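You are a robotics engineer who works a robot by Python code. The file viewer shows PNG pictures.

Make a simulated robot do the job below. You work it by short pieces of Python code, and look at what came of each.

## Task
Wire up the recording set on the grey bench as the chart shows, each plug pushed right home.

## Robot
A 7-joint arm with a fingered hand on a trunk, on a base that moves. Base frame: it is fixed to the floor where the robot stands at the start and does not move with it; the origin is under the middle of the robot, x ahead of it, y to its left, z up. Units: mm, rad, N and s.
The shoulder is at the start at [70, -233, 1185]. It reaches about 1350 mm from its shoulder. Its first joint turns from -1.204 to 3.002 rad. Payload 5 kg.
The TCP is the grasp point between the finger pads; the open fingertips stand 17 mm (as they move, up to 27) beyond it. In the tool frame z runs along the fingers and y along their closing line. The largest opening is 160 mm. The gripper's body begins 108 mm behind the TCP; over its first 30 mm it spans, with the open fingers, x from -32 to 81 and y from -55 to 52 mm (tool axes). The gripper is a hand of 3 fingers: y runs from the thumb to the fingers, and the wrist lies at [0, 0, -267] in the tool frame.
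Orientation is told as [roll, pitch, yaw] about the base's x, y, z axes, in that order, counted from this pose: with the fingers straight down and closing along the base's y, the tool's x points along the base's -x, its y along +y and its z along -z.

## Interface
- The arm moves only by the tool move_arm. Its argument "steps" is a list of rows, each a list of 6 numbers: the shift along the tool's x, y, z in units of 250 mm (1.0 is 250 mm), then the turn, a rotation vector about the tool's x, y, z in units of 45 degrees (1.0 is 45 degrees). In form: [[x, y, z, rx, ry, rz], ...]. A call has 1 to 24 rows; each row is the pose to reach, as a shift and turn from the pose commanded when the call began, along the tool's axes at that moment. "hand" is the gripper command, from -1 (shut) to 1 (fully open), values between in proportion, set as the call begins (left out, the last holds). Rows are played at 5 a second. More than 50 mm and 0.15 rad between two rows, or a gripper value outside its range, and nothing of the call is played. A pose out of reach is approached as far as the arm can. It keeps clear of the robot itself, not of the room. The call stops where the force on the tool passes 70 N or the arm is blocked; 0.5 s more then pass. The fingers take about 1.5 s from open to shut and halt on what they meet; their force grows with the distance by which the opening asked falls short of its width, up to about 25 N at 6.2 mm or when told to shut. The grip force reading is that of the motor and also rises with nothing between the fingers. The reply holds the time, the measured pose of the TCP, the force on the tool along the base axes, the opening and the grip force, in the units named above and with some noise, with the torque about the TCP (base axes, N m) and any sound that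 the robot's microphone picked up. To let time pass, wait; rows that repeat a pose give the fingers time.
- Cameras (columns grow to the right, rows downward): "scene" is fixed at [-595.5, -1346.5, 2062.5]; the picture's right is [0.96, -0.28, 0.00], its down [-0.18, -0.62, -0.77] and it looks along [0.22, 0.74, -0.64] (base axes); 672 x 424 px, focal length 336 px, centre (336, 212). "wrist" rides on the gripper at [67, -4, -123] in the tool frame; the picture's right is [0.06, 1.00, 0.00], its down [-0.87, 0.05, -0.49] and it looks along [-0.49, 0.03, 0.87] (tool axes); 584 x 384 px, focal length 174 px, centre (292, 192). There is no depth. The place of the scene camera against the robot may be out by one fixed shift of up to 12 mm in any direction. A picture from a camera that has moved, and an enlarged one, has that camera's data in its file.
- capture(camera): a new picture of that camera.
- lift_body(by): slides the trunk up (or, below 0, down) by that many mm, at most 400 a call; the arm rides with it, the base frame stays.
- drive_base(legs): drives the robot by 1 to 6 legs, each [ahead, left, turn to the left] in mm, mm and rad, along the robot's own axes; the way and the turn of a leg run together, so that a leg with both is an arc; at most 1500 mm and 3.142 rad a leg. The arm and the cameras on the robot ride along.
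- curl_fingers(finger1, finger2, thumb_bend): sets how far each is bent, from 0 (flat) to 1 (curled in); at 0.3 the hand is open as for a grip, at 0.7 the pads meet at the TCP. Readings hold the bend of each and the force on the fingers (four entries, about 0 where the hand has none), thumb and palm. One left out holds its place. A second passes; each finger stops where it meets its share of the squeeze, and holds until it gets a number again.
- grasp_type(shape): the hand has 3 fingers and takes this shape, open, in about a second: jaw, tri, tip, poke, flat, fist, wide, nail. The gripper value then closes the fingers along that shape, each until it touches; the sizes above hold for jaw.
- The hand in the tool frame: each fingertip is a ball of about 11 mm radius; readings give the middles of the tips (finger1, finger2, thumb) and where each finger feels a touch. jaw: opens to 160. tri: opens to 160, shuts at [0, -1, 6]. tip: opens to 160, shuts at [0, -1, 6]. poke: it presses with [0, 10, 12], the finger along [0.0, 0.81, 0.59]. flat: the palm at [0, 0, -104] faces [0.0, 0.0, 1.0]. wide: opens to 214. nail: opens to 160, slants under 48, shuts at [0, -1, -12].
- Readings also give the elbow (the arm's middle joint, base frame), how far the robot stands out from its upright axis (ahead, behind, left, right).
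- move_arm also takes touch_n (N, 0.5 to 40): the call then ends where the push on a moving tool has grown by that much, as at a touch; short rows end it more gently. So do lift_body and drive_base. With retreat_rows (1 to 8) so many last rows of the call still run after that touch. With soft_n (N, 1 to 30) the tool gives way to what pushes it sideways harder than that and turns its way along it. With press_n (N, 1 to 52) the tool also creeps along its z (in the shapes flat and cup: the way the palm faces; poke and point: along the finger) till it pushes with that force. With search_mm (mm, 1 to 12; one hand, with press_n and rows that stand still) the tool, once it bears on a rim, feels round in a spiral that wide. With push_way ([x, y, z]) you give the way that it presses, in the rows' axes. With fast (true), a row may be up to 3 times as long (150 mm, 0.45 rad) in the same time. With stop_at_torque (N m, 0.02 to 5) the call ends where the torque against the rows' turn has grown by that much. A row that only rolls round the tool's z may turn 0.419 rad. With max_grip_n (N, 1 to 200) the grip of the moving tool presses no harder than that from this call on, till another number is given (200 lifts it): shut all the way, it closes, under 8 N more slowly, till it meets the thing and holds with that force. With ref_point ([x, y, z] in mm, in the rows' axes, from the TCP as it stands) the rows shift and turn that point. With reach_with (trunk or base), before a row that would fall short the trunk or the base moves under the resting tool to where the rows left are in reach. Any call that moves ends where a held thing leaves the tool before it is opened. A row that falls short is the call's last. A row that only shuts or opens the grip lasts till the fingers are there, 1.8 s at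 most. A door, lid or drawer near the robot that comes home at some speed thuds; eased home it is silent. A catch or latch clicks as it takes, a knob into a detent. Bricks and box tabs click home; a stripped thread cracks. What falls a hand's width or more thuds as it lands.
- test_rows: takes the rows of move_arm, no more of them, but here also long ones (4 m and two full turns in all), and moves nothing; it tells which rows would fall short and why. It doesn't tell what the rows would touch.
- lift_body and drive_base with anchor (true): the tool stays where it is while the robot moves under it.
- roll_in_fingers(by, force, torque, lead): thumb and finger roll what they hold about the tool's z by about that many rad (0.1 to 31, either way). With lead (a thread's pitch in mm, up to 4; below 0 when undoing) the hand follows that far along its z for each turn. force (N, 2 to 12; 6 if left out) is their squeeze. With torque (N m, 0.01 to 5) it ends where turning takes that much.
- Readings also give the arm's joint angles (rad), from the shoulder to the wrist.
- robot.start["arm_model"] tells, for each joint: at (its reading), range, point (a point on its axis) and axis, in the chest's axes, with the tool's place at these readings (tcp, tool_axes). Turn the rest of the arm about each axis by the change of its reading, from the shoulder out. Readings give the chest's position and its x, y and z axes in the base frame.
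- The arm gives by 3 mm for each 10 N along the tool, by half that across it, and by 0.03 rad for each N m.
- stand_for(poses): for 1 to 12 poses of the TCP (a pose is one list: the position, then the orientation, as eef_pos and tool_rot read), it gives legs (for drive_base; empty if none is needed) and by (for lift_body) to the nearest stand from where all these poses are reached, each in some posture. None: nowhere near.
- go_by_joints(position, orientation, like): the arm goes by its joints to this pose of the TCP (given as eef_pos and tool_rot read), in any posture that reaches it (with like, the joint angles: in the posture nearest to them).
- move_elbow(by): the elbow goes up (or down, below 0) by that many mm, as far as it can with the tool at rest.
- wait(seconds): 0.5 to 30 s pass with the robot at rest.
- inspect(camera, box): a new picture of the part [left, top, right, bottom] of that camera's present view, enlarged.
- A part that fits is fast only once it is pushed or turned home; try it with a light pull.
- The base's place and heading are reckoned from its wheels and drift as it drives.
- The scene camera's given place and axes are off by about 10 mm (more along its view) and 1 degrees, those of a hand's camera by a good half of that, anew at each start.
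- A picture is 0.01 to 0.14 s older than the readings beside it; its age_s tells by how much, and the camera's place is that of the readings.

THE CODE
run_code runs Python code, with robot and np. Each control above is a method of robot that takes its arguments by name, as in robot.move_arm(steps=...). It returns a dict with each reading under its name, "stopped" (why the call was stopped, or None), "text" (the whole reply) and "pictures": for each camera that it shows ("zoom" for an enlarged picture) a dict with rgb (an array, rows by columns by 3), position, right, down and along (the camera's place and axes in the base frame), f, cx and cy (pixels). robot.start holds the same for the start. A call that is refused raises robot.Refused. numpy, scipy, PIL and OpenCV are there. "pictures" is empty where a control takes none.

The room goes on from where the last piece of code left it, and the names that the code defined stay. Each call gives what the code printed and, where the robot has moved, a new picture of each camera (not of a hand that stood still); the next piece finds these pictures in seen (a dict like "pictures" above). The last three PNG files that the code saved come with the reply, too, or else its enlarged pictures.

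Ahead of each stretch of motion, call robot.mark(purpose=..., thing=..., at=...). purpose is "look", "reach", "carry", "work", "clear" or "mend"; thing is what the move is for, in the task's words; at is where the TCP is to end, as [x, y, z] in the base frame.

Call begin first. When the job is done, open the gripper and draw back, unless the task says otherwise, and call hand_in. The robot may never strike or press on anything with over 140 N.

Request:
begin()

```text
The code runs in /workdir/runs/start0.
t: 0.0
eef_pos: [800.3, -40.0, 1056.6]
tool_rot: [-0.001, 0.002, -0.002]
wrist_force: [0.1, 0.2, -0.3]
ft_torque: [0.0, -0.01, 0.01]
width: 160.0
gripper_force: 0.1
shape: jaw
bend: [0.3, 0.3, 0.3]
finger forces: [0.0, 0.1, 0.1, 0.1, 0.0, 0.0]
fingertips: [[15.0, 90.4, 7.5], [-14.7, 89.7, 7.2], [-0.6, -92.2, 4.8]]
joint angles: [2.075, 0.351, -1.861, 1.588, -1.461, 0.466, 1.192]
elbow: [548.7, -394.1, 1437.5]
trunk travel left (down, up): [-575.0, 365.0]
robot x, y, heading: [0.0, -1.7, -0.001]
stands out: [861.0, 280.0, 280.0, 486.0]
chest position: [6.6, -3.0, 1184.7]
chest axes: [[1.0, 0.0, -0.005], [0.0, 1.0, 0.0026], [0.005, -0.0026, 1.0]]
at 0 s; pictures: scene, wrist
```

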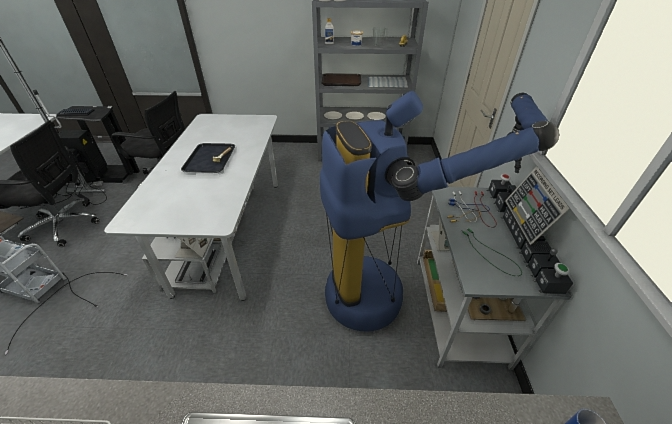

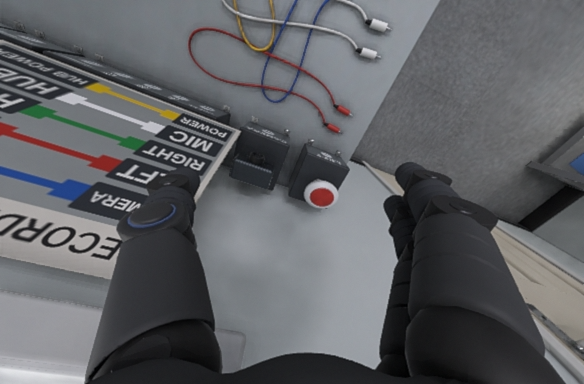

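```python
import json
from PIL import Image
print(robot.start.keys())
print(robot.start['arm_model'])
for k,v in robot.start['pictures'].items():
    print(k,{a:b for a,b in v.items() if a!='rgb'})
r=robot.inspect(camera='scene',box=[420,150,600,310])
print(r['text'])
z=r['pictures']['zoom'];print(z['rgb'].shape,{a:b for a,b in z.items() if a!='rgb'})
r=robot.inspect(camera='scene',box=[490,160,580,250])
r=robot.inspect(camera='scene',box=[435,175,525,265])
```

```text
dict_keys(['stopped', 'text', 't', 'eef_pos', 'tool_rot', 'wrist_force', 'ft_torque', 'width', 'gripper_force', 'shape', 'bend', 'finger forces', 'fingertips', 'joint angles', 'elbow', 'trunk travel left (down, up)', 'robot x, y, heading', 'stands out', 'chest position', 'chest axes', 'pictures', 'arm_model'])
{'at': [2.07572, 0.35133, -1.86017, 1.58738, -1.46154, 0.4653, 1.19276], 'range': [[-1.15192, 2.96706], [-0.40143, 2.56563], [-2.56563, 2.56563], [0.03491, 2.51327], [-1.46608, 1.46608], [-2.00713, 2.00713], [-3.00197, 3.00197]], 'point': [[64.1, -142.2, 1.2], [64.1, -230.1, 1.5], [202.2, -287.9, 78.8], [540.4, -388.8, 255.9], [746.9, -17.2, 231.6], [787.0, -33.2, 147.8], [787.5, -33.4, 92.8]], 'axis': [[0.0, -1.0, 0.0026], [0.4881, -0.0023, -0.8728], [0.8195, -0.3429, 0.4592], [-0.3821, 0.2702, 0.8837], [0.8265, -0.328, 0.4576], [0.3694, 0.9293, -0.0011], [0.0089, -0.0047, -0.9999]], 'slides': [False, False, False, False, False, False, False], 'tcp': [789.3, -34.4, -118.9], 'tool_axes': [[-1.0, 0.0002, -0.0089], [0.0003, 1.0, -0.0047], [0.0089, -0.0047, -0.9999]]}
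scene {'position': array([ -595.5, -1346.5,  2062.5]), 'right': array([ 0.9593, -0.2825,  0.    ]), 'down': array([-0.1814, -0.6159, -0.7667]), 'along': array([ 0.2166,  0.7354, -0.6421]), 'f': 335.6, 'cx': 336.0, 'cy': 212.0, 'age_s': 0.104}
wrist {'position': array([ 733.7,  -44.8, 1179.3]), 'right': array([-6.220e-02,  9.981e-01, -1.000e-04]), 'down': array([0.8697, 0.0542, 0.4907]), 'along': array([ 0.4897,  0.0305, -0.8713]), 'f': 174.0, 'cx': 292.0, 'cy': 192.0, 'age_s': 0.029}
2.65 times; it has an f, cx and cy of its own
(424, 672, 3) {'position': array([ -595.5, -1346.5,  2062.5]), 'right': array([ 0.9593, -0.2825,  0.    ]), 'down': array([-0.1814, -0.6159, -0.7667]), 'along': array([ 0.2166,  0.7354, -0.6421]), 'f': 889.3, 'cx': -125.1, 'cy': 164.3, 'age_s': 0.104}
at 0 s; pictures: 002_zoom.png, 003_zoom.png, 004_zoom.png
```

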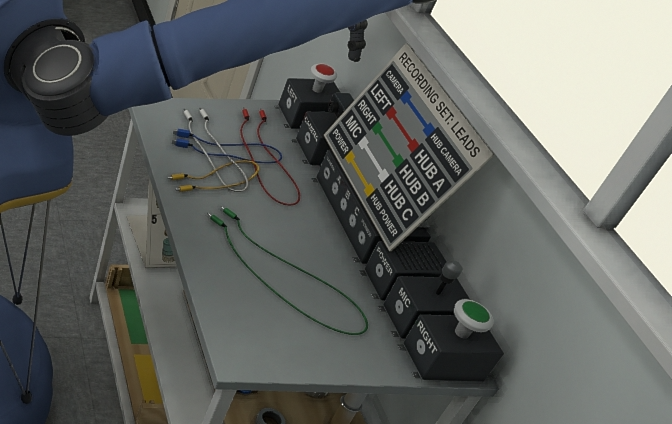

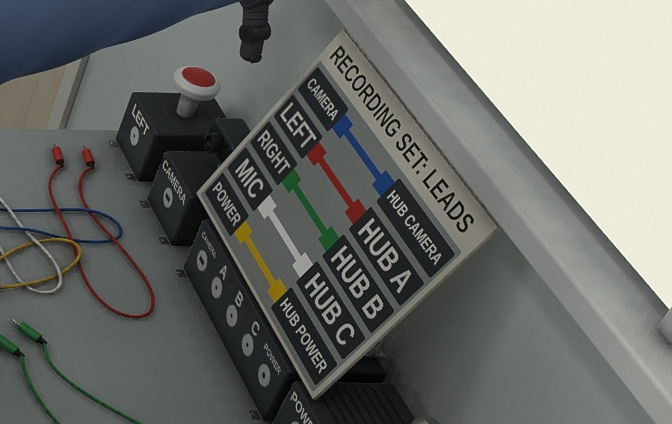

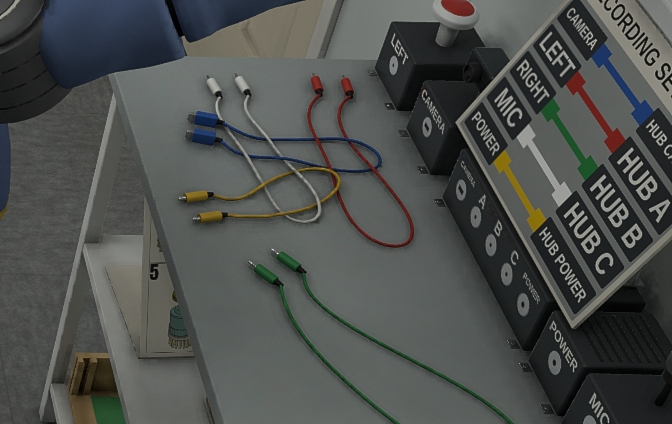

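```python
Z={}
def zoom(cam,box,name=None):
    r=robot.inspect(camera=cam,box=box)
    z=r['pictures']['zoom']
    if name: Z[name]=z
    return z
def cam(z): return {a:b for a,b in z.items() if a!='rgb'}
z=zoom('scene',[440,180,510,232],'s1');print(cam(z))
z=zoom('scene',[490,175,550,255],'s2');print(cam(z))
z=zoom('scene',[505,225,585,300],'s3');print(cam(z))
```

```text
{'position': array([ -595.5, -1346.5,  2062.5]), 'right': array([ 0.9593, -0.2825,  0.    ]), 'down': array([-0.1814, -0.6159, -0.7667]), 'along': array([ 0.2166,  0.7354, -0.6421]), 'f': 2736.2, 'cx': -797.4, 'cy': 260.9, 'age_s': 0.104}
{'position': array([ -595.5, -1346.5,  2062.5]), 'right': array([ 0.9593, -0.2825,  0.    ]), 'down': array([-0.1814, -0.6159, -0.7667]), 'along': array([ 0.2166,  0.7354, -0.6421]), 'f': 1778.5, 'cx': -639.2, 'cy': 196.1, 'age_s': 0.104}
{'position': array([ -595.5, -1346.5,  2062.5]), 'right': array([ 0.9593, -0.2825,  0.    ]), 'down': array([-0.1814, -0.6159, -0.7667]), 'along': array([ 0.2166,  0.7354, -0.6421]), 'f': 1897.1, 'cx': -845.5, 'cy': -73.5, 'age_s': 0.104}
at 0 s; pictures: 005_zoom.png, 006_zoom.png, 007_zoom.png
```

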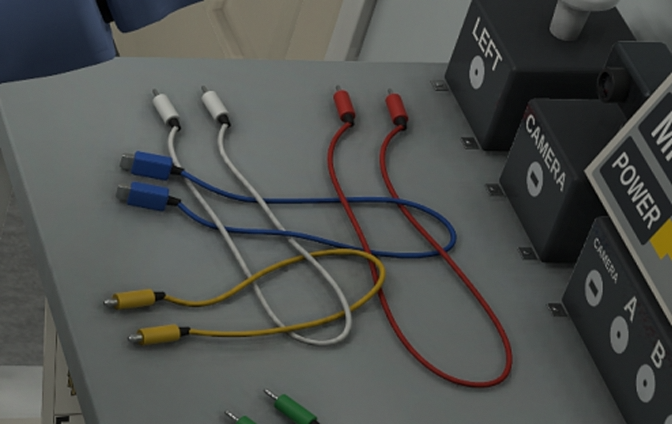

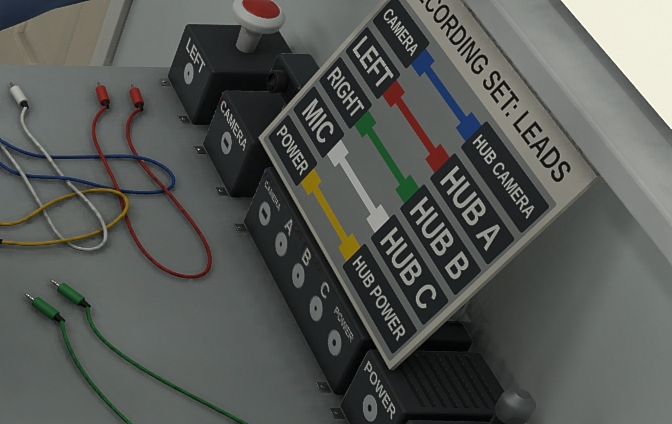

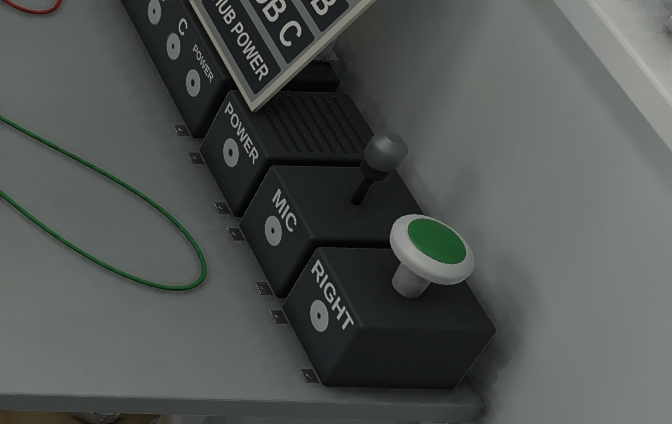

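```python
z=zoom('wrist',[180,0,400,140],'w1');print(cam(z))
z=zoom('wrist',[200,90,380,220],'w2');print(cam(z))
z=zoom('wrist',[0,10,240,140],'w3');print(cam(z))
```

```text
{'position': array([ 733.7,  -44.8, 1179.3]), 'right': array([-6.220e-02,  9.981e-01, -1.000e-04]), 'down': array([0.8697, 0.0542, 0.4907]), 'along': array([ 0.4897,  0.0305, -0.8713]), 'f': 462.0, 'cx': 297.3, 'cy': 509.7, 'age_s': 0.029}
{'position': array([ 733.7,  -44.8, 1179.3]), 'right': array([-6.220e-02,  9.981e-01, -1.000e-04]), 'down': array([0.8697, 0.0542, 0.4907]), 'along': array([ 0.4897,  0.0305, -0.8713]), 'f': 514.0, 'cx': 297.9, 'cy': 301.3, 'age_s': 0.029}
{'position': array([ 733.7,  -44.8, 1179.3]), 'right': array([-6.220e-02,  9.981e-01, -1.000e-04]), 'down': array([0.8697, 0.0542, 0.4907]), 'along': array([ 0.4897,  0.0305, -0.8713]), 'f': 423.5, 'cx': 710.5, 'cy': 467.2, 'age_s': 0.029}
at 0 s; pictures: 008_zoom.png, 009_zoom.png, 010_zoom.png
```

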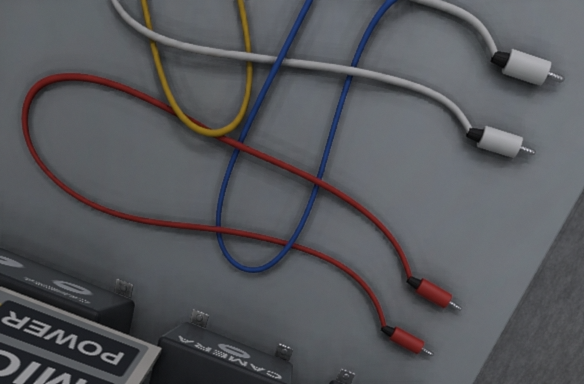

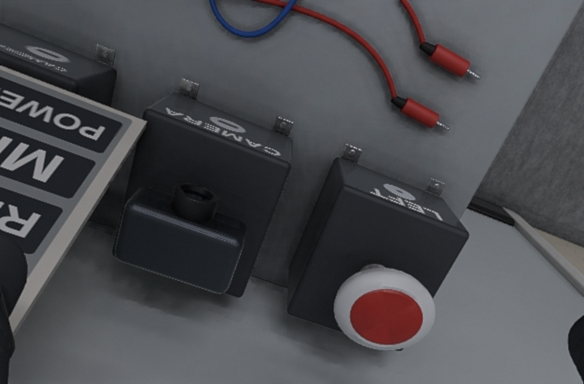

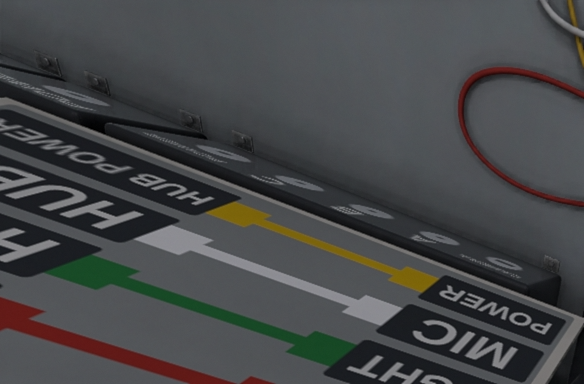

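```python
def ray(z,u,v):
    d=z['along']+z['right']*(u-z['cx'])/z['f']+z['down']*(v-z['cy'])/z['f']
    return np.array(z['position'],float),d/np.linalg.norm(d)
def tri(obs):
    A=np.zeros((3,3));b=np.zeros(3);R=[]
    for z,u,v in obs:
        p,d=ray(z,u,v);M=np.eye(3)-np.outer(d,d);A+=M;b+=M@p;R.append((p,d))
    x=np.linalg.solve(A,b)
    return x,[round(float(np.linalg.norm(np.cross(x-p,d))),1) for p,d in R]
def onz(z,u,v,h):
    p,d=ray(z,u,v);return p+d*(h-p[2])/d[2]
def proj(z,P):
    q=np.array(P,float)-z['position'];w=q@z['along']
    return np.array([z['cx']+z['f']*(q@z['right'])/w,z['cy']+z['f']*(q@z['down'])/w])
np.set_printoptions(precision=1,suppress=True)
pairs={'red1':(('s1',343,103),('w1',432,292)),'red2':(('s1',396,107),('w1',407,340)),
'wh1':(('s1',165,107),('w1',526,67)),'wh2':(('s1',214,106),('w1',501,142)),
'LEFT':(('s1',477,73),('w2',400,191)),'CAM':(('s1',535,179),('w2',227,124)),
'hCAM':(('s1',594,290),('w3',507,264)),'hA':(('s1',619,335),('w3',438,239)),'hB':(('s1',646,383),('w3',370,213)),
'hC':(('s2',316,308),('w3',299,183)),'hP':(('s2',334,343),('w3',223,153)),'POW':(('s3',231,152),('w3',77,96)),
'br1':(('s1',439,86),('w2',436,186)),'br2':(('s1',469,143),('w2',352,152)),'br3':(('s1',493,189),('w2',284,125)),'br4':(('s1',527,253),('w2',190,87)),'br5':(('s1',556,310),('w2',105,52)),
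'chartLL':(('s2',259,138),('w2',146,121))}
for k,o in pairs.items():
    x,e=tri([(Z[a],u,v) for a,u,v in o]);print(k,x,e)
```

```text
red1 [757.   63.8 772.3] [0.8, 0.8]
red2 [795.3  50.2 770.4] [1.7, 1.7]
wh1 [620.1  98.6 772. ] [0.1, 0.1]
wh2 [659.8  92.8 769.7] [1.3, 1.3]
LEFT [848.1  37.3 801.6] [2.7, 2.7]
CAM [806.6 -91.2 801.8] [1.2, 1.2]
hCAM [ 769.4 -208.7  798.4] [0.6, 0.6]
hA [ 753.3 -257.4  801.2] [1.0, 1.0]
hB [ 738.4 -304.6  801.4] [1.3, 1.3]
hC [ 722.2 -351.1  801.2] [1.2, 1.2]
hP [ 706.6 -398.7  800.3] [1.8, 1.8]
POW [ 679.9 -482.8  800.1] [2.1, 2.1]
br1 [854.   75.1 761.5] [2.9, 2.9]
br2 [830.4   3.  761.6] [2.3, 2.3]
br3 [812.6 -52.  761.3] [1.7, 1.7]
br4 [ 789.4 -124.3  760.7] [1.5, 1.5]
br5 [ 769.  -185.4  760.4] [1.1, 1.1]
chartLL [ 799.5 -136.3  844.2] [0.8, 0.8]
at 0 s; pictures: none, as the robot has not moved
```

```python
import cv2
th=np.radians(-18.3)
U=np.array([np.cos(th),np.sin(th),0]);V=np.array([-np.sin(th),np.cos(th),0]);W=np.array([0,0,1.])
def B(P): P=np.array(P,float);return np.array([P@U,P@V,P[2]])
def fromB(u,v,h): return u*U+v*V+h*W
def topview(zs,h,ur=(380,1000),vr=(-620,440),s=1.2,grid=50):
    # image: up=+u, left=+v
    H=int((ur[1]-ur[0])*s);Wd=int((vr[1]-vr[0])*s)
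    uu=ur[1]-np.arange(H)/s;vv=vr[1]-np.arange(Wd)/s
    P=uu[:,None,None]*U+vv[None,:,None]*V+h*W
    out=np.zeros((H,Wd,3),np.uint8)
    for z in zs:
        q=P-z['position'];w=q@z['along']
        x=(z['cx']+z['f']*(q@z['right'])/w).astype(np.float32);y=(z['cy']+z['f']*(q@z['down'])/w).astype(np.float32)
        im=cv2.remap(np.ascontiguousarray(z['rgb']),x,y,cv2.INTER_CUBIC)
        m=(w>0)&(x>=0)&(y>=0)&(x<z['rgb'].shape[1]-1)&(y<z['rgb'].shape[0]-1)
        out[m]=im[m]
    if grid:
        for g in range(int(np.ceil(ur[0]/grid))*grid,int(ur[1]),grid):
            y=int((ur[1]-g)*s);cv2.line(out,(0,y),(12,y),(255,255,0),1);cv2.putText(out,str(g),(14,y+4),0,0.4,(255,255,0),1)
        for g in range(int(np.ceil(vr[0]/grid))*grid,int(vr[1]),grid):
            x=int((vr[1]-g)*s);cv2.line(out,(x,H-1),(x,H-12),(255,255,0),1);cv2.putText(out,str(g),(x-12,H-15),0,0.4,(255,255,0),1)
        for g in range(int(np.ceil(ur[0]/grid))*grid,int(ur[1]),grid):
            for g2 in range(int(np.ceil(vr[0]/grid))*grid,int(vr[1]),grid):
                cv2.circle(out,(int((vr[1]-g2)*s),int((ur[1]-g)*s)),1,(255,255,0),-1)
    return out
def scene_tiles():
    return [zoom('scene',b) for b in ([400,150,620,320],[425,175,537,246],[440,230,552,301],[480,225,592,296])]
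ts=scene_tiles()
Image.fromarray(topview(ts,765)).save('top.png')
Image.fromarray(topview(ts,765,ur=(440,820),vr=(-60,380),s=2.4)).save('top2.png')
for k,o in pairs.items():
    x,e=tri([(Z[a],u,v) for a,u,v in o]);print(k,B(x))
for k,(u,v) in {'POW':(231,152),'MIC':(273,231),'RIGHT':(319,316)}.items(): print(k,B(onz(Z['s3'],u,v,800.5)))
```

```text
red1 [698.6 298.3 772.3]
red2 [739.3 297.4 770.4]
wh1 [557.8 288.3 772. ]
wh2 [597.3 295.3 769.7]
LEFT [793.5 301.7 801.6]
CAM [794.4 166.6 801.8]
hCAM [796.   43.4 798.4]
hA [796.   -7.9 801.2]
hB [796.7 -57.3 801.4]
hC [ 795.9 -106.6  801.2]
hP [ 796.  -156.6  800.3]
POW [ 797.1 -244.9  800.1]
br1 [787.2 339.4 761.5]
br2 [787.4 263.6 761.6]
br3 [787.8 205.8 761.3]
br4 [788.5 129.9 760.7]
br5 [788.3  65.4 760.4]
chartLL [801.9 121.6 844.2]
POW [ 794.4 -245.7  800.5]
MIC [ 793.3 -339.4  800.5]
RIGHT [ 792.8 -431.9  800.5]
at 0 s; pictures: top.png, top2.png
```

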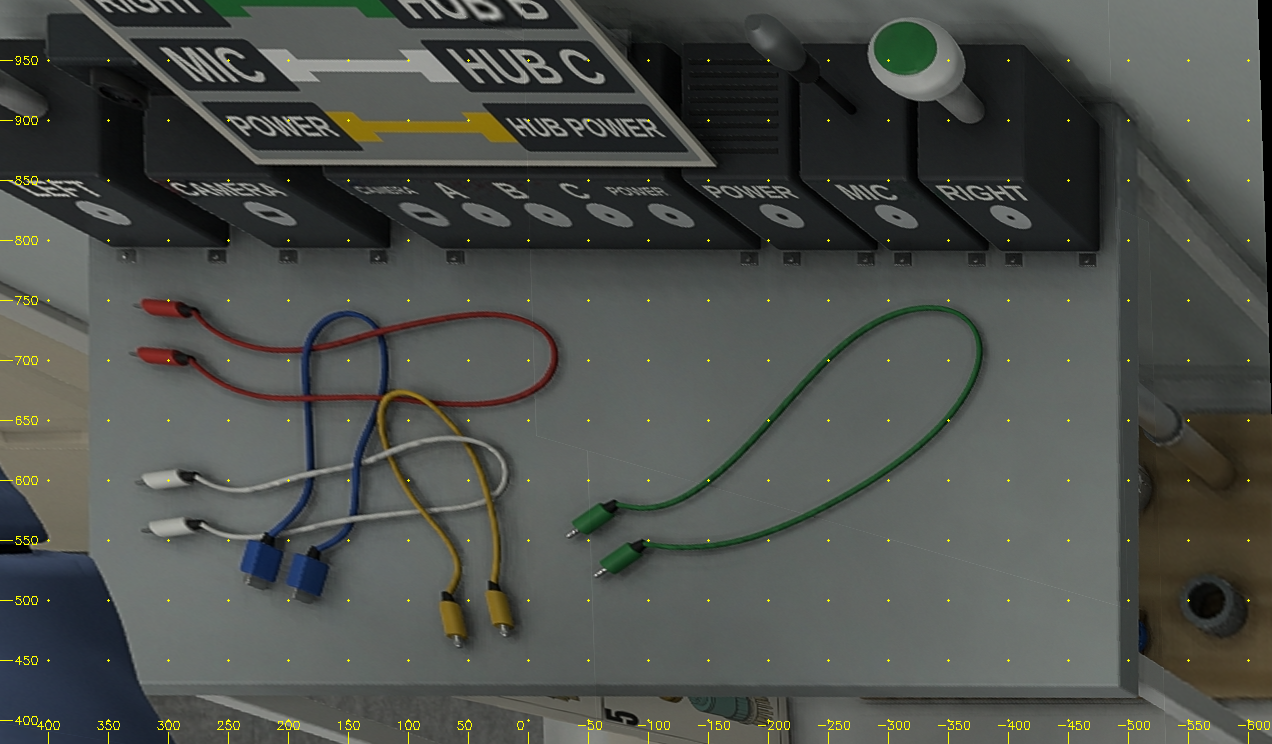

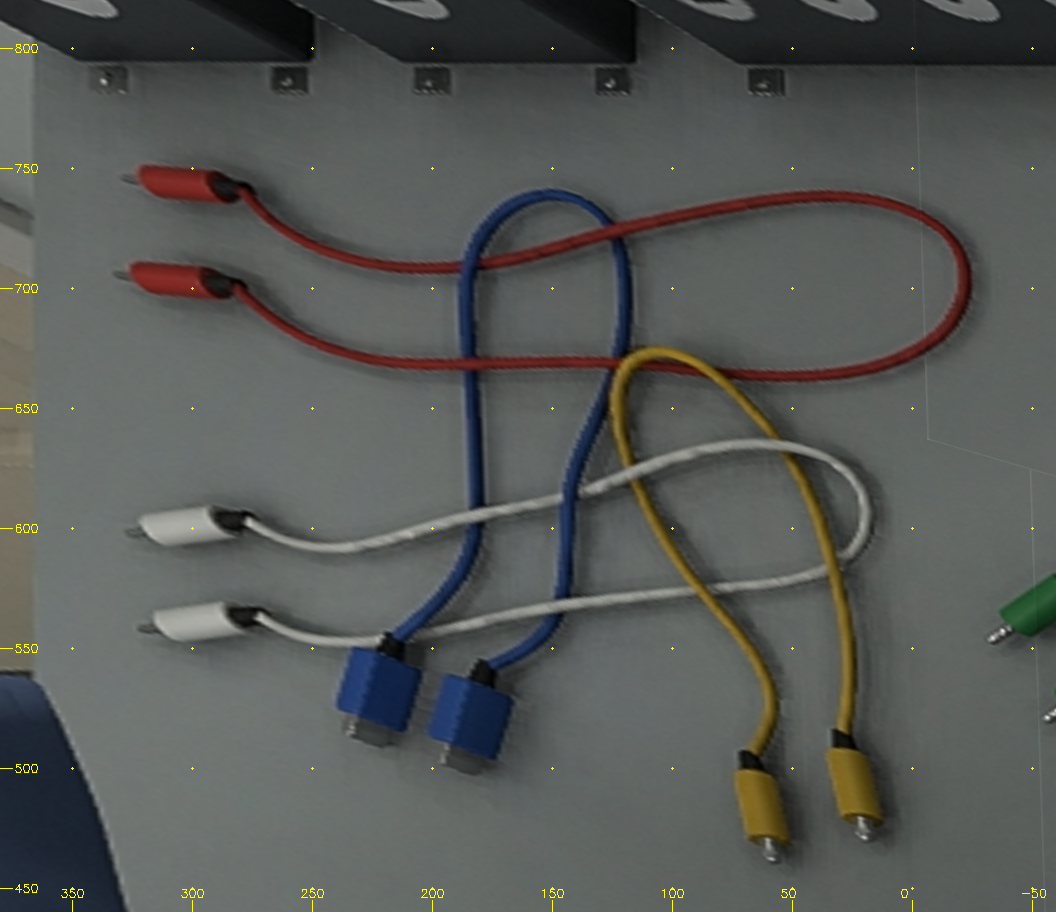

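```python
from scipy.spatial.transform import Rotation as Rot
from scipy.optimize import least_squares
AM=robot.start['arm_model']
R0=np.diag([-1.,1,-1])
def R_of(rpy): return Rot.from_euler('xyz',rpy).as_matrix()@R0
def rpy_of(R): return Rot.from_matrix(R@R0.T).as_euler('xyz')
qat=np.array(AM['at']);qr=np.array(AM['range']);PT=np.array(AM['point']);AX=np.array(AM['axis']);AX/=np.linalg.norm(AX,axis=1)[:,None]
def fk(q,chest=None,CA=None,all=False):
    if chest is None: chest=np.array(S['chest position']);CA=np.array(S['chest axes']).T
    R=np.eye(3);t=np.zeros(3);pts=[]
    for i in range(7):
        pts.append(chest+CA@(R@PT[i]+t))
        Ri=Rot.from_rotvec(AX[i]*(q[i]-qat[i])).as_matrix()
        t=t+R@(PT[i]-Ri@PT[i]);R=R@Ri
    p=chest+CA@(R@np.array(AM['tcp'])+t);Rt=CA@R@np.array(AM['tool_axes']).T
    return (p,Rt,pts) if all else (p,Rt)
S=robot.start
print(fk(S['joint angles']))
def Rtool(yawB,tilt):
    # yawB: plug pin direction in bench frame (deg, 0=+u, 90=+v); tilt: fingers lean toward the pin (deg)
    return Rot.from_euler('z',th+np.radians(yawB)).as_matrix()@Rot.from_euler('y',-np.radians(tilt)).as_matrix()@R0
print(Rtool(0,25))
def ik(p,R,q0,chest=None,w=0.02):
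    ch=np.array(S['chest position']) if chest is None else np.array(chest);CA=np.eye(3)
    def f(q):
        pp,RR=fk(q,ch,CA)
        return np.r_[(pp-p)/100,Rot.from_matrix(RR@R.T).as_rotvec()*2,w*(q-q0)]
    s=least_squares(f,np.clip(q0,qr[:,0]+1e-3,qr[:,1]-1e-3),bounds=(qr[:,0],qr[:,1]))
    pp,RR=fk(s.x,ch,CA)
    return s.x,np.linalg.norm(pp-p),np.linalg.norm(Rot.from_matrix(RR@R.T).as_rotvec())
plugs={'red1':(702,304,88),'red2':(743,302,88),'wh1':(561,297,95),'wh2':(601,303,95),'bl1':(533,220,168),'bl2':(521,182,168),'ye1':(486,63,188),'ye2':(494,24,188),'gr1':(569,-55,125),'gr2':(536,-78,125)}
socks={'LEFT':301.7,'CAM':166.6,'hCAM':43.4,'hA':-7.5,'hB':-57.3,'hC':-106.6,'hP':-156.6,'POW':-245,'MIC':-339.4,'RIGHT':-432}
np.set_printoptions(precision=2,suppress=True)
q0=np.array(S['joint angles'])
for k,v in socks.items():
    q,e,er=ik(fromB(780,v,800),Rtool(0,25),q0);print(k,q,round(e,1),round(er,3))
for k,(u,v,y) in plugs.items():
    q=q0
    for yy in np.linspace(0,y,6):
        q,e,er=ik(fromB(u,v,772),Rtool(yy,25),q)
    print(k,q,round(e,1),round(er,3))
for k in ['bl1','bl2','ye1','ye2']:
    u,v,y=plugs[k];q=q0
    for yy in np.linspace(0,y-360,6):
        q,e,er=ik(fromB(u,v,772),Rtool(yy,25),q)
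    print(k,'neg',q,round(e,1),round(er,3))
```

```text
(array([ 794.8,  -37. , 1060.7]), array([[-1., -0.,  0.],
       [-0.,  1., -0.],
       [-0., -0., -1.]]))
[[-0.9  0.3  0.4]
 [ 0.3  0.9 -0.1]
 [-0.4  0.  -0.9]]
LEFT [ 1.79  0.17 -2.01  1.69 -1.26 -0.24  1.83] 0.0 0.0
CAM [ 1.81  0.41 -2.03  1.92 -1.26 -0.33  1.81] 0.0 0.0
hCAM [ 1.83  0.64 -2.06  2.07 -1.24 -0.39  1.72] 0.0 0.0
hA [ 1.84  0.74 -2.07  2.12 -1.23 -0.42  1.65] 0.0 0.0
hB [ 1.85  0.84 -2.09  2.15 -1.22 -0.43  1.58] 0.0 0.0
hC [ 1.87  0.95 -2.1   2.18 -1.21 -0.45  1.49] 0.0 0.0
hP [ 1.88  1.06 -2.1   2.19 -1.19 -0.45  1.38] 0.0 0.0
POW [ 1.9   1.26 -2.1   2.19 -1.17 -0.45  1.18] 0.0 0.0
MIC [ 1.9   1.46 -2.07  2.16 -1.16 -0.42  0.94] 0.0 0.0
RIGHT [ 1.89  1.62 -2.02  2.08 -1.15 -0.37  0.71] 0.0 0.0
red1 [ 1.8   0.42 -2.11  1.85 -0.66  0.01  0.19] 0.0 0.0
red2 [ 1.81  0.42 -2.14  1.77 -0.64  0.08  0.15] 0.0 0.0
wh1 [ 1.75  0.42 -2.02  2.09 -0.74 -0.14  0.24] 0.0 0.0
wh2 [ 1.77  0.42 -2.05  2.01 -0.71 -0.08  0.19] 0.0 0.0
bl1 [ 1.81  0.37 -2.09  1.94 -0.87  0.45 -1.04] 0.0 0.0
bl2 [ 1.78  0.46 -2.04  2.01 -0.94  0.41 -1.06] 0.0 0.0
ye1 [ 2.12  0.3  -2.57  2.19 -0.52  0.47 -1.3 ] 0.0 0.0
ye2 [ 2.12  0.39 -2.57  2.21 -0.6   0.46 -1.38] 0.0 0.0
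gr1 [ 2.13  0.95 -2.57  2.26 -0.64  0.23 -0.7 ] 0.0 0.0
gr2 [ 2.14  1.03 -2.56  2.33 -0.7   0.18 -0.72] 0.0 0.0
bl1 neg [ 1.62 -0.01 -2.57  1.13 -1.47  1.75  3.  ] 65.9 1.31
bl2 neg [ 1.63  0.05 -2.57  1.2  -1.47  1.73  3.  ] 69.9 1.316
ye1 neg [ 1.7   0.15 -2.57  1.42 -1.47  1.48  3.  ] 78.6 1.161
ye2 neg [ 1.71  0.23 -2.57  1.46 -1.47  1.44  3.  ] 80.1 1.142
at 0 s; pictures: none, as the robot has not moved
```

```python
robot.mark(purpose='reach',thing='red lead plug',at=[float(x) for x in fromB(743,302,771)])
S=robot.grasp_type(shape='tip');print(S['text'])
z=zoom('scene',[480,90,570,180])
```

```text
t: 0.9
eef_pos: [800.8, -39.8, 1056.2]
tool_rot: [0.001, 0.002, -0.002]
wrist_force: [-0.3, 0.5, 0.8]
ft_torque: [-0.01, 0.0, -0.03]
width: 160.0
gripper_force: 0.1
shape: tip
bend: [0.3, 0.3, 0.3]
finger forces: [0.1, 0.1, 0.0, 0.0, 0.0, 0.1]
fingertips: [[15.0, 90.4, 7.5], [-14.7, 89.7, 7.2], [-0.6, -92.2, 4.8]]
joint angles: [2.075, 0.351, -1.861, 1.585, -1.461, 0.466, 1.192]
elbow: [552.2, -389.4, 1436.0]
trunk travel left (down, up): [-575.0, 365.0]
robot x, y, heading: [0.0, -1.7, -0.001]
stands out: [862.0, 280.0, 280.0, 486.0]
chest position: [6.6, -3.0, 1184.7]
chest axes: [[1.0, 0.0, -0.005], [0.0, 1.0, 0.0026], [0.005, -0.0026, 1.0]]
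at 1 s; pictures: scene, wrist, 016_zoom.png
```

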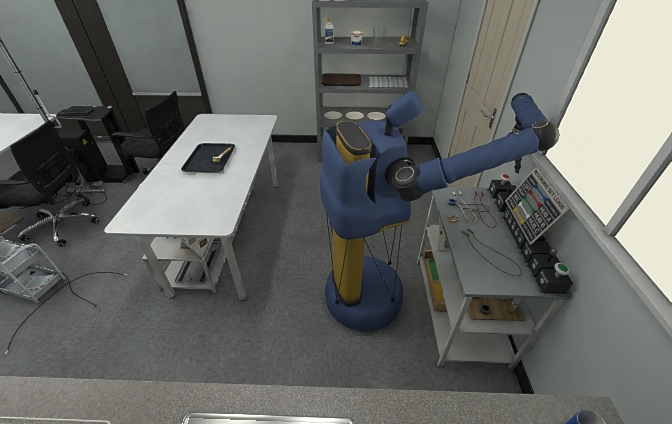

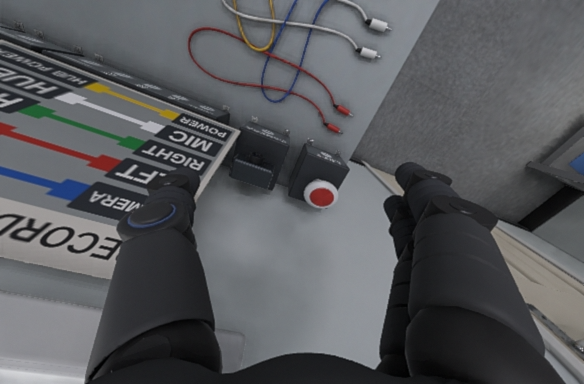

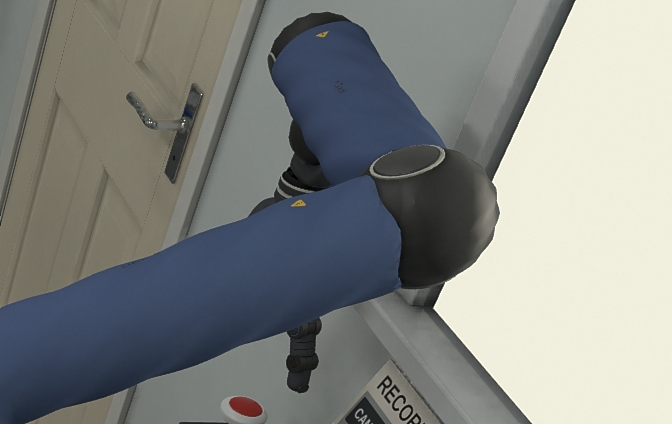

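```python
from scipy.spatial.transform import Slerp
LOG=[]
def pose(s=None):
    s=s or S
    return np.array(s['eef_pos'],float),R_of(s['tool_rot'])
def hv(w): return float(np.clip(2*w/160-1,-1,1))
def rows_for(poses,base=None):
    p0,Rb=base or pose()
    return [[float(x) for x in np.r_[Rb.T@(p-p0)/250,Rot.from_matrix(Rb.T@R).as_rotvec()/(np.pi/4)]] for p,R in poses]
def Rt(yawB,tilt,roll=0):
    return Rot.from_euler('z',th+np.radians(yawB)).as_matrix()@Rot.from_euler('x',np.radians(roll)).as_matrix()@Rot.from_euler('y',-np.radians(tilt)).as_matrix()@R0
def ang(R):
    M=Rot.from_euler('z',-th).as_matrix()@R@R0.T
    a=Rot.from_matrix(M).as_euler('ZXY',degrees=True)
    return np.array([a[0],-a[2],a[1]])
def state(s=None,near=90):
    p,R=pose(s);a=ang(R);a[0]=(a[0]-near+180)%360-180+near
    return np.r_[B(p),a]
def path(way,step=40,rstep=0.13,ease=True,blend=True):
    # way: list of [u,v,z,yaw,tilt,roll], from the present pose; smooth curve (corner cutting)
    Wp=np.array([state()]+[list(w)+[0]*(6-len(w)) for w in way],float)
    if blend and len(Wp)>2:
        for _ in range(3):
            N=[Wp[0]]
            for i in range(len(Wp)-1):
                a,b=Wp[i],Wp[i+1]
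                if i>0:N.append(.75*a+.25*b)
                if i<len(Wp)-2:N.append(.25*a+.75*b)
            N.append(Wp[-1]);Wp=np.array(N)
    d=np.diff(Wp,axis=0)
    c=np.maximum(np.linalg.norm(d[:,:3],axis=1)/step,np.radians(np.linalg.norm(d[:,3:],axis=1))/rstep)
    s=np.r_[0,np.cumsum(c+1e-9)];L=s[-1]
    if ease and L>2.5:
        n=int(np.ceil(L+1.2));w=np.ones(n);w[0]=.55;w[-2]=.8;w[-1]=.4
        t=np.cumsum(w)/w.sum()*L
    else:
        n=max(1,int(np.ceil(L)));t=np.arange(1,n+1)/n*L
    X=np.array([np.interp(t,s,Wp[:,j]) for j in range(6)]).T
    return [(fromB(*x[:3]),Rt(*x[3:])) for x in X]
def show(s=None):
    s=s or S
    f=np.array(s['wrist_force']);T=np.array(s['ft_torque'])
    print('t',s['t'],'stop',s['stopped'],'| uvz,yaw,tilt,roll',state(s),'| F(uvz)',B(f),'T',B(T),'| w',s['width'],'grip',s['gripper_force'],s['finger forces'],'tips',s['fingertips'],'q',s['joint angles'])
    for l in s['text'].split('\n'):
        k=l.split(':')[0]
        if k not in ('t','eef_pos','tool_rot','wrist_force','ft_torque','width','gripper_force','shape','bend','finger forces','fingertips','joint angles','elbow','trunk travel left (down, up)','robot x, y, heading','stands out','chest position','chest axes'): print('   >',l)
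def go(way,hand=None,step=40,rstep=0.13,hold=0,test=False,blend=True,ease=True,**kw):
    global S
    P=path(way,step,rstep,ease=ease,blend=blend);P+= [P[-1]]*hold
    if test:
        print(len(P),robot.test_rows(steps=rows_for(P[:24]))['text']);return
    while P:
        k=len(P) if len(P)<=24 else int(np.ceil(len(P)/np.ceil(len(P)/24)))
        a=dict(steps=rows_for(P[:k]),**kw)
        if hand is not None:a['hand']=hand
        S=robot.move_arm(**a);LOG.append(S);P=P[k:]
        if S['stopped']:break
    show();return S
def mark(purpose,thing,x): robot.mark(purpose=purpose,thing=thing,at=[round(float(c),1) for c in fromB(*x[:3])])
print(state())
# chart corners
tgt=[700,275,850,88,25,0]
go([tgt],test=True)
mark('reach','red lead plug',tgt)
go([[700,260,960,55,15,0],tgt],hand=hv(30))
```

```text
[ 772.8   213.66 1056.2    18.19   -0.11    0.06]
12 every row is in reach
fingertips at the last pose, as now bent (base frame): [[661.0, 63.0, 839.0], [670.0, 88.0, 852.0], [836.0, 12.0, 848.0]]
t 4.3 stop None | uvz,yaw,tilt,roll [696.7  275.28 852.5   87.96  25.27   0.1 ] | F(uvz) [-0.41  0.6  -0.5 ] T [-0.02  0.    0.01] | w 30.3 grip 0.1 [0.0, 0.0, 0.0, 0.0, 0.1, 0.1] tips [[14.6, 25.0, 6.0], [-15.1, 26.3, 6.0], [0.1, -26.5, 4.5]] q [1.885, 0.51, -2.012, 1.941, -0.78, 0.059, 0.229]
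   > joints allow a turn about the tool's z of: [2.793, -3.316]
at 4 s; pictures: scene, wrist
```

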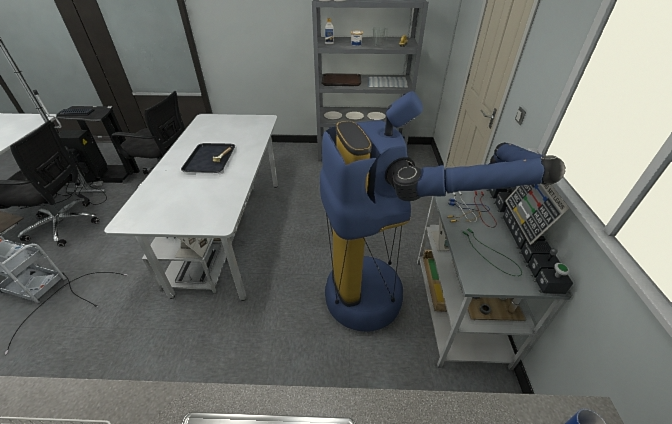

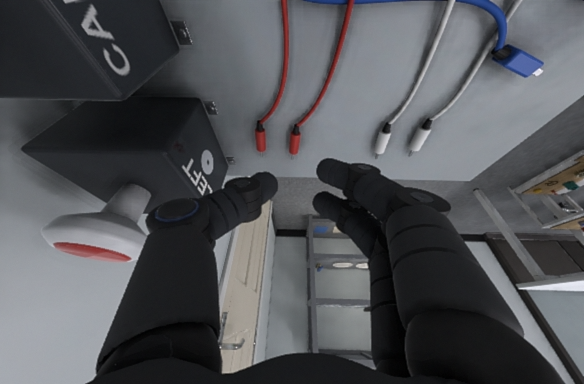

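```python
zw=seen['wrist'];print(cam(zw))
p,R=pose()
def intool(z,u,v,x=0,s=None):
    p,R=pose(s);o,d=ray(z,u,v);o=R.T@(o-p);d=R.T@d
    return o+d*(x-o[0])/d[0]
for nm,(u,v,x) in {'thumb tip':(262,186,0),'th dip':(238,185,10),'th pip':(176,212,12),'th outer':(147,215,0),'f1 tip':(333,171,15),'f2 tip':(326,204,-15),'f1 dip':(362,170,25),'f1 pip':(425,196,27),'f1 outer':(450,205,15)}.items():
    print(nm,intool(zw,u,v,x))
z=zoom('wrist',[120,130,470,330],'w4')
z=zoom('wrist',[235,100,330,165],'w5')
z=zoom('wrist',[470,25,570,90],'w6')
```

```text
{'position': array([712.9, -65.4, 934.5]), 'right': array([-0.96,  0.3 , -0.02]), 'down': array([0.15, 0.56, 0.81]), 'along': array([ 0.25,  0.77, -0.58]), 'f': 174.0, 'cx': 292.0, 'cy': 192.0, 'age_s': 0.026}
thumb tip [  0.   -25.31   5.32]
th dip [ 10.   -38.92 -14.03]
th pip [ 12.   -60.16 -50.58]
th outer [  0.   -86.65 -39.26]
f1 tip [15.   32.21  9.77]
f2 tip [-15.    30.55   6.21]
f1 dip [ 25.    46.41 -10.51]
f1 pip [ 27.    65.05 -47.15]
f1 outer [ 15.    94.48 -34.62]
at 4 s; pictures: 021_zoom.png, 022_zoom.png, 023_zoom.png
```

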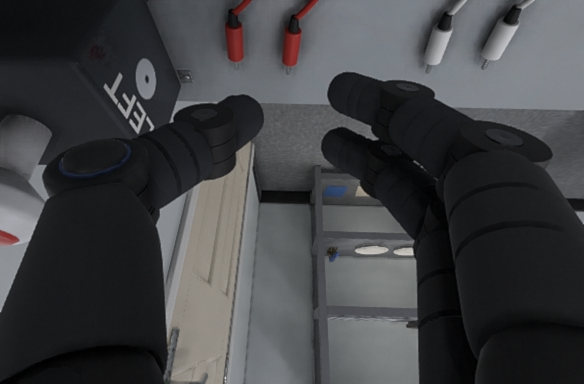

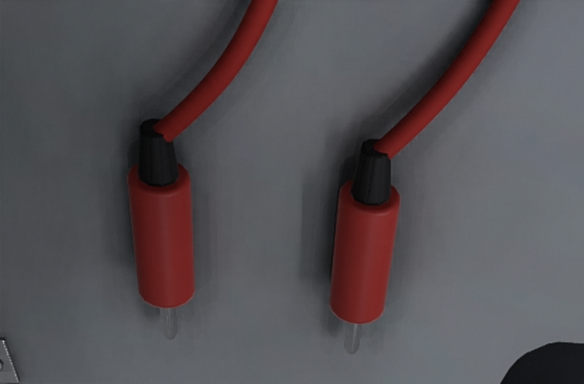

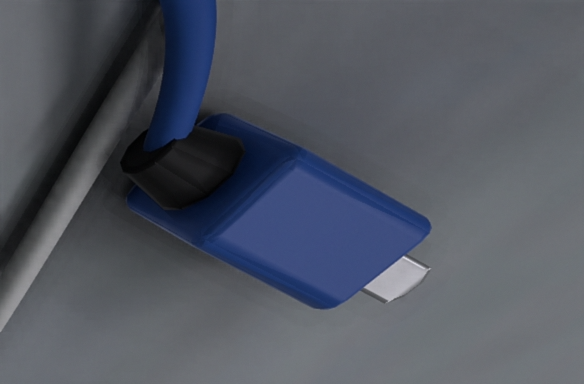

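```python
w5=Z['w5'];w1=Z['w1']
for nm,o in {'red1 tip':[(w5,352,352),(w1,460,307)],'red2 tip':[(w5,170,338),(w1,432,354)],'red1 bootend':[(w5,375,149),(w1,410,280)],'red2 bootend':[(w5,155,128),(w1,385,329)]}.items():
    x,e=tri(o);print(nm,B(x),e)
for h in (765,767,769):
    print('h',h)
    for nm,(u,v) in {'tip':(352,353),'frontL':(331,306),'frontR':(383,311),'rearL':(341,195),'rearR':(400,199),'bootend':(375,149),'bootL':(361,149),'bootR':(389,151),'pinL':(345,335),'pinR':(361,335)}.items():
        print(' ',nm,B(onz(w5,u,v,h)))
z=zoom('wrist',[370,110,440,165],'w7')
z=zoom('wrist',[170,125,250,185],'w8')
Image.fromarray(topview([seen['wrist'],Z['w5'],Z['w6'],Z['w7']],767,ur=(480,810),vr=(150,380),s=3.5)).save('top.png')
Image.fromarray(Z['w7']['rgb']).save('a.png');Image.fromarray(Z['w8']['rgb']).save('b.png')
```

```text
red1 tip [698.14 329.13 761.28] [0.7, 0.7]
red2 tip [739.89 326.92 760.72] [0.8, 0.8]
red1 bootend [695.16 282.85 751.83] [1.1, 1.1]
red2 bootend [738.24 281.83 748.67] [0.1, 0.1]
h 765
  tip [697.39 325.91 765.  ]
  frontL [702.21 312.29 765.  ]
  frontR [690.98 313.24 765.  ]
  rearL [700.44 284.34 765.  ]
  rearR [689.03 284.83 765.  ]
  bootend [694.3  274.19 765.  ]
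  bootL [696.88 274.28 765.  ]
  bootR [691.69 274.51 765.  ]
  pinL [699.06 320.53 765.  ]
  pinR [695.52 320.38 765.  ]
h 767
  tip [697.39 323.98 767.  ]
  frontL [702.15 310.51 767.  ]
  frontR [691.06 311.45 767.  ]
  rearL [700.4 282.9 767. ]
  rearR [689.13 283.38 767.  ]
  bootend [694.33 272.86 767.  ]
  bootL [696.89 272.95 767.  ]
  bootR [691.76 273.18 767.  ]
  pinL [699.04 318.65 767.  ]
  pinR [695.54 318.51 767.  ]
h 769
  tip [697.39 322.04 769.  ]
  frontL [702.09 308.74 769.  ]
  frontR [691.13 309.66 769.  ]
  rearL [700.37 281.45 769.  ]
  rearR [689.23 281.92 769.  ]
  bootend [694.37 271.53 769.  ]
  bootL [696.89 271.62 769.  ]
  bootR [691.83 271.85 769.  ]
  pinL [699.02 316.78 769.  ]
  pinR [695.56 316.64 769.  ]
at 4 s; pictures: top.png, a.png, b.png
```

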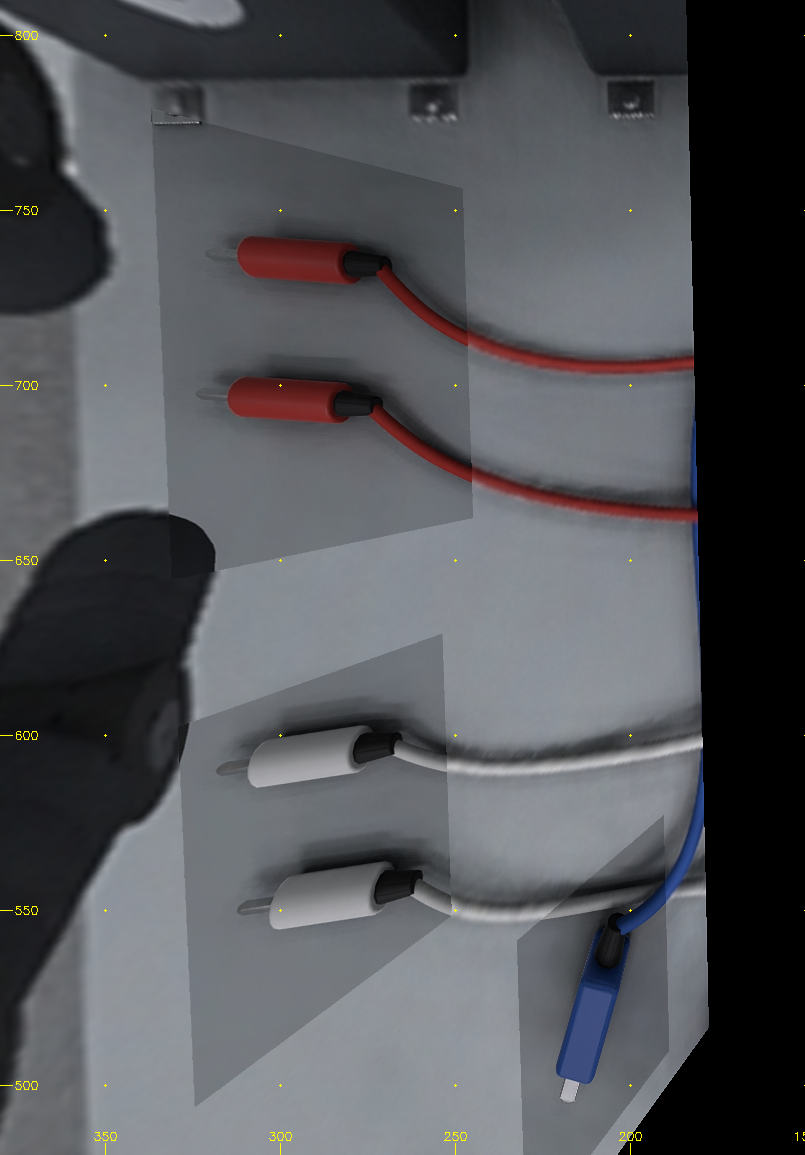

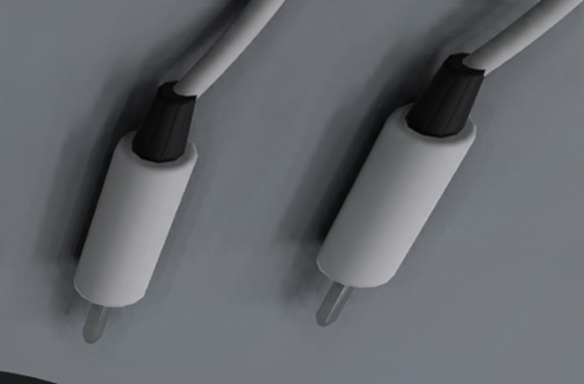

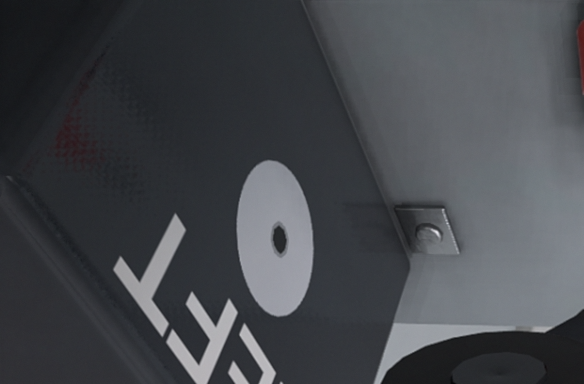

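```python
def faceview(zs,u0,vr=(-480,350),zr=(750,860),s=3,grid=10):
    H=int((zr[1]-zr[0])*s);Wd=int((vr[1]-vr[0])*s)
    zz=zr[1]-np.arange(H)/s;vv=vr[1]-np.arange(Wd)/s
    P=u0*U+vv[None,:,None]*V+zz[:,None,None]*W
    out=np.zeros((H,Wd,3),np.uint8)
    for z in zs:
        q=P-z['position'];w=q@z['along']
        x=(z['cx']+z['f']*(q@z['right'])/w).astype(np.float32);y=(z['cy']+z['f']*(q@z['down'])/w).astype(np.float32)
        im=cv2.remap(np.ascontiguousarray(z['rgb']),x,y,cv2.INTER_CUBIC)
        m=(w>0)&(x>=0)&(y>=0)&(x<z['rgb'].shape[1]-1)&(y<z['rgb'].shape[0]-1)
        out[m]=im[m]
    if grid:
        for g in range(int(np.ceil(zr[0]/grid))*grid,int(zr[1]),grid):
            y=int((zr[1]-g)*s);cv2.line(out,(0,y),(8,y),(255,255,0),1);cv2.putText(out,str(g),(10,y+4),0,0.35,(255,255,0),1)
        for g in range(int(np.ceil(vr[0]/grid))*grid,int(vr[1]),grid):
            x=int((vr[1]-g)*s);cv2.line(out,(x,H-1),(x,H-8),(255,255,0),1)
            if g%(2*grid)==0:cv2.putText(out,str(g),(x-12,H-12),0,0.35,(255,255,0),1)
    return out
a=faceview([Z['s1'],ts[1]],795,vr=(-40,350),s=3.3)
b=faceview([ts[1],ts[3],Z['s3']],795,vr=(-470,-80),s=3.3)
Image.fromarray(np.vstack([a,b])).save('a.png')
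Image.fromarray(np.hstack([faceview([Z['w2']],795,vr=(120,350),s=3.3),faceview([Z['w3']],795,vr=(-80,80),s=3.3)])).save('b.png')
zz=zoom('scene',[444,194,468,209])
Image.fromarray(cv2.resize(Z['s1']['rgb'][135:230,100:200],None,fx=6,fy=6,interpolation=cv2.INTER_CUBIC)).save('c.png')
```

```text
at 4 s; pictures: a.png, b.png, c.png
```

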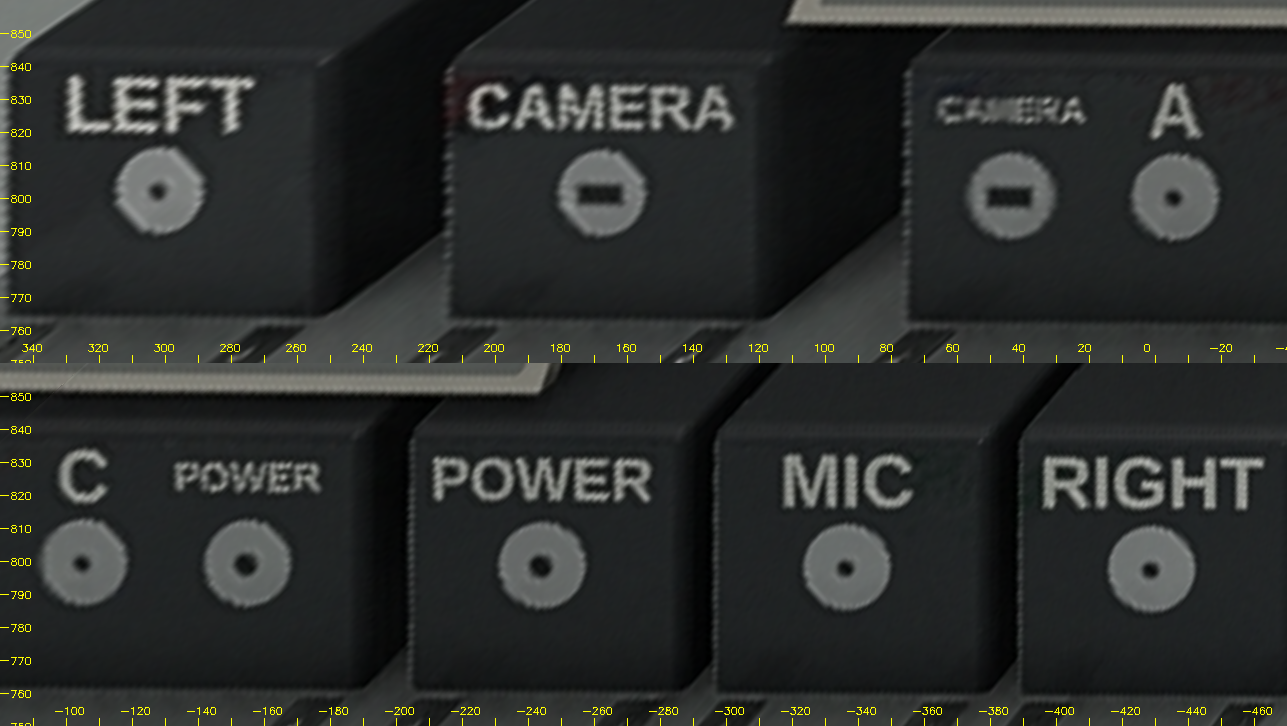

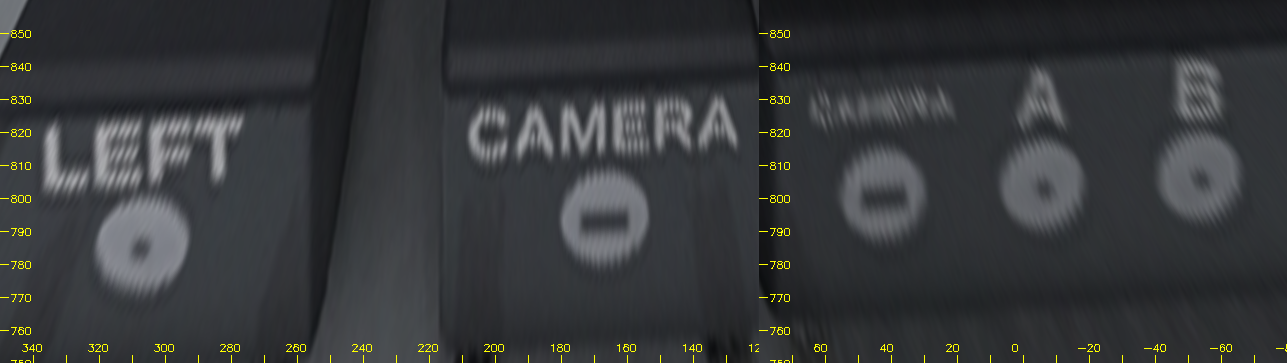

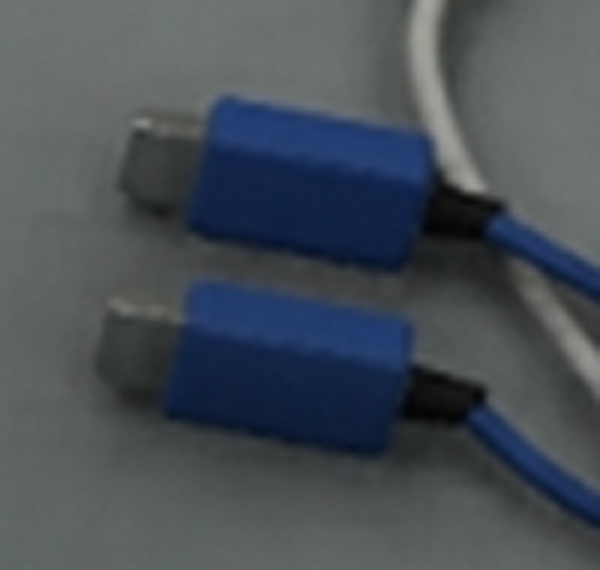

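```python
print(S['bend'])
S=robot.curl_fingers(finger1=1.0);LOG.append(S);show();print(S['bend'])
z=robot.capture(camera='wrist')['pictures']['wrist']
Image.fromarray(cv2.resize(z['rgb'],None,fx=2,fy=2,interpolation=cv2.INTER_CUBIC)).save('a.png')
```

```text
[0.63, 0.62, 0.62]
t 5.6 stop None | uvz,yaw,tilt,roll [696.67 275.38 852.5   87.96  25.15   0.1 ] | F(uvz) [-0.63 -0.95 -0.8 ] T [0. 0. 0.] | w 13.2 grip 0.1 [0.1, 0.0, 0.0, 0.0, 0.0, 0.0] tips [[14.9, -18.1, -18.1], [-15.1, 26.3, 6.0], [-0.4, -26.9, 5.4]] q [1.885, 0.51, -2.012, 1.941, -0.78, 0.059, 0.229]
   > mean force: [0.05, -0.17, 0.2]
[0.85, 0.62, 0.62]
at 6 s; pictures: scene, wrist, a.png
```

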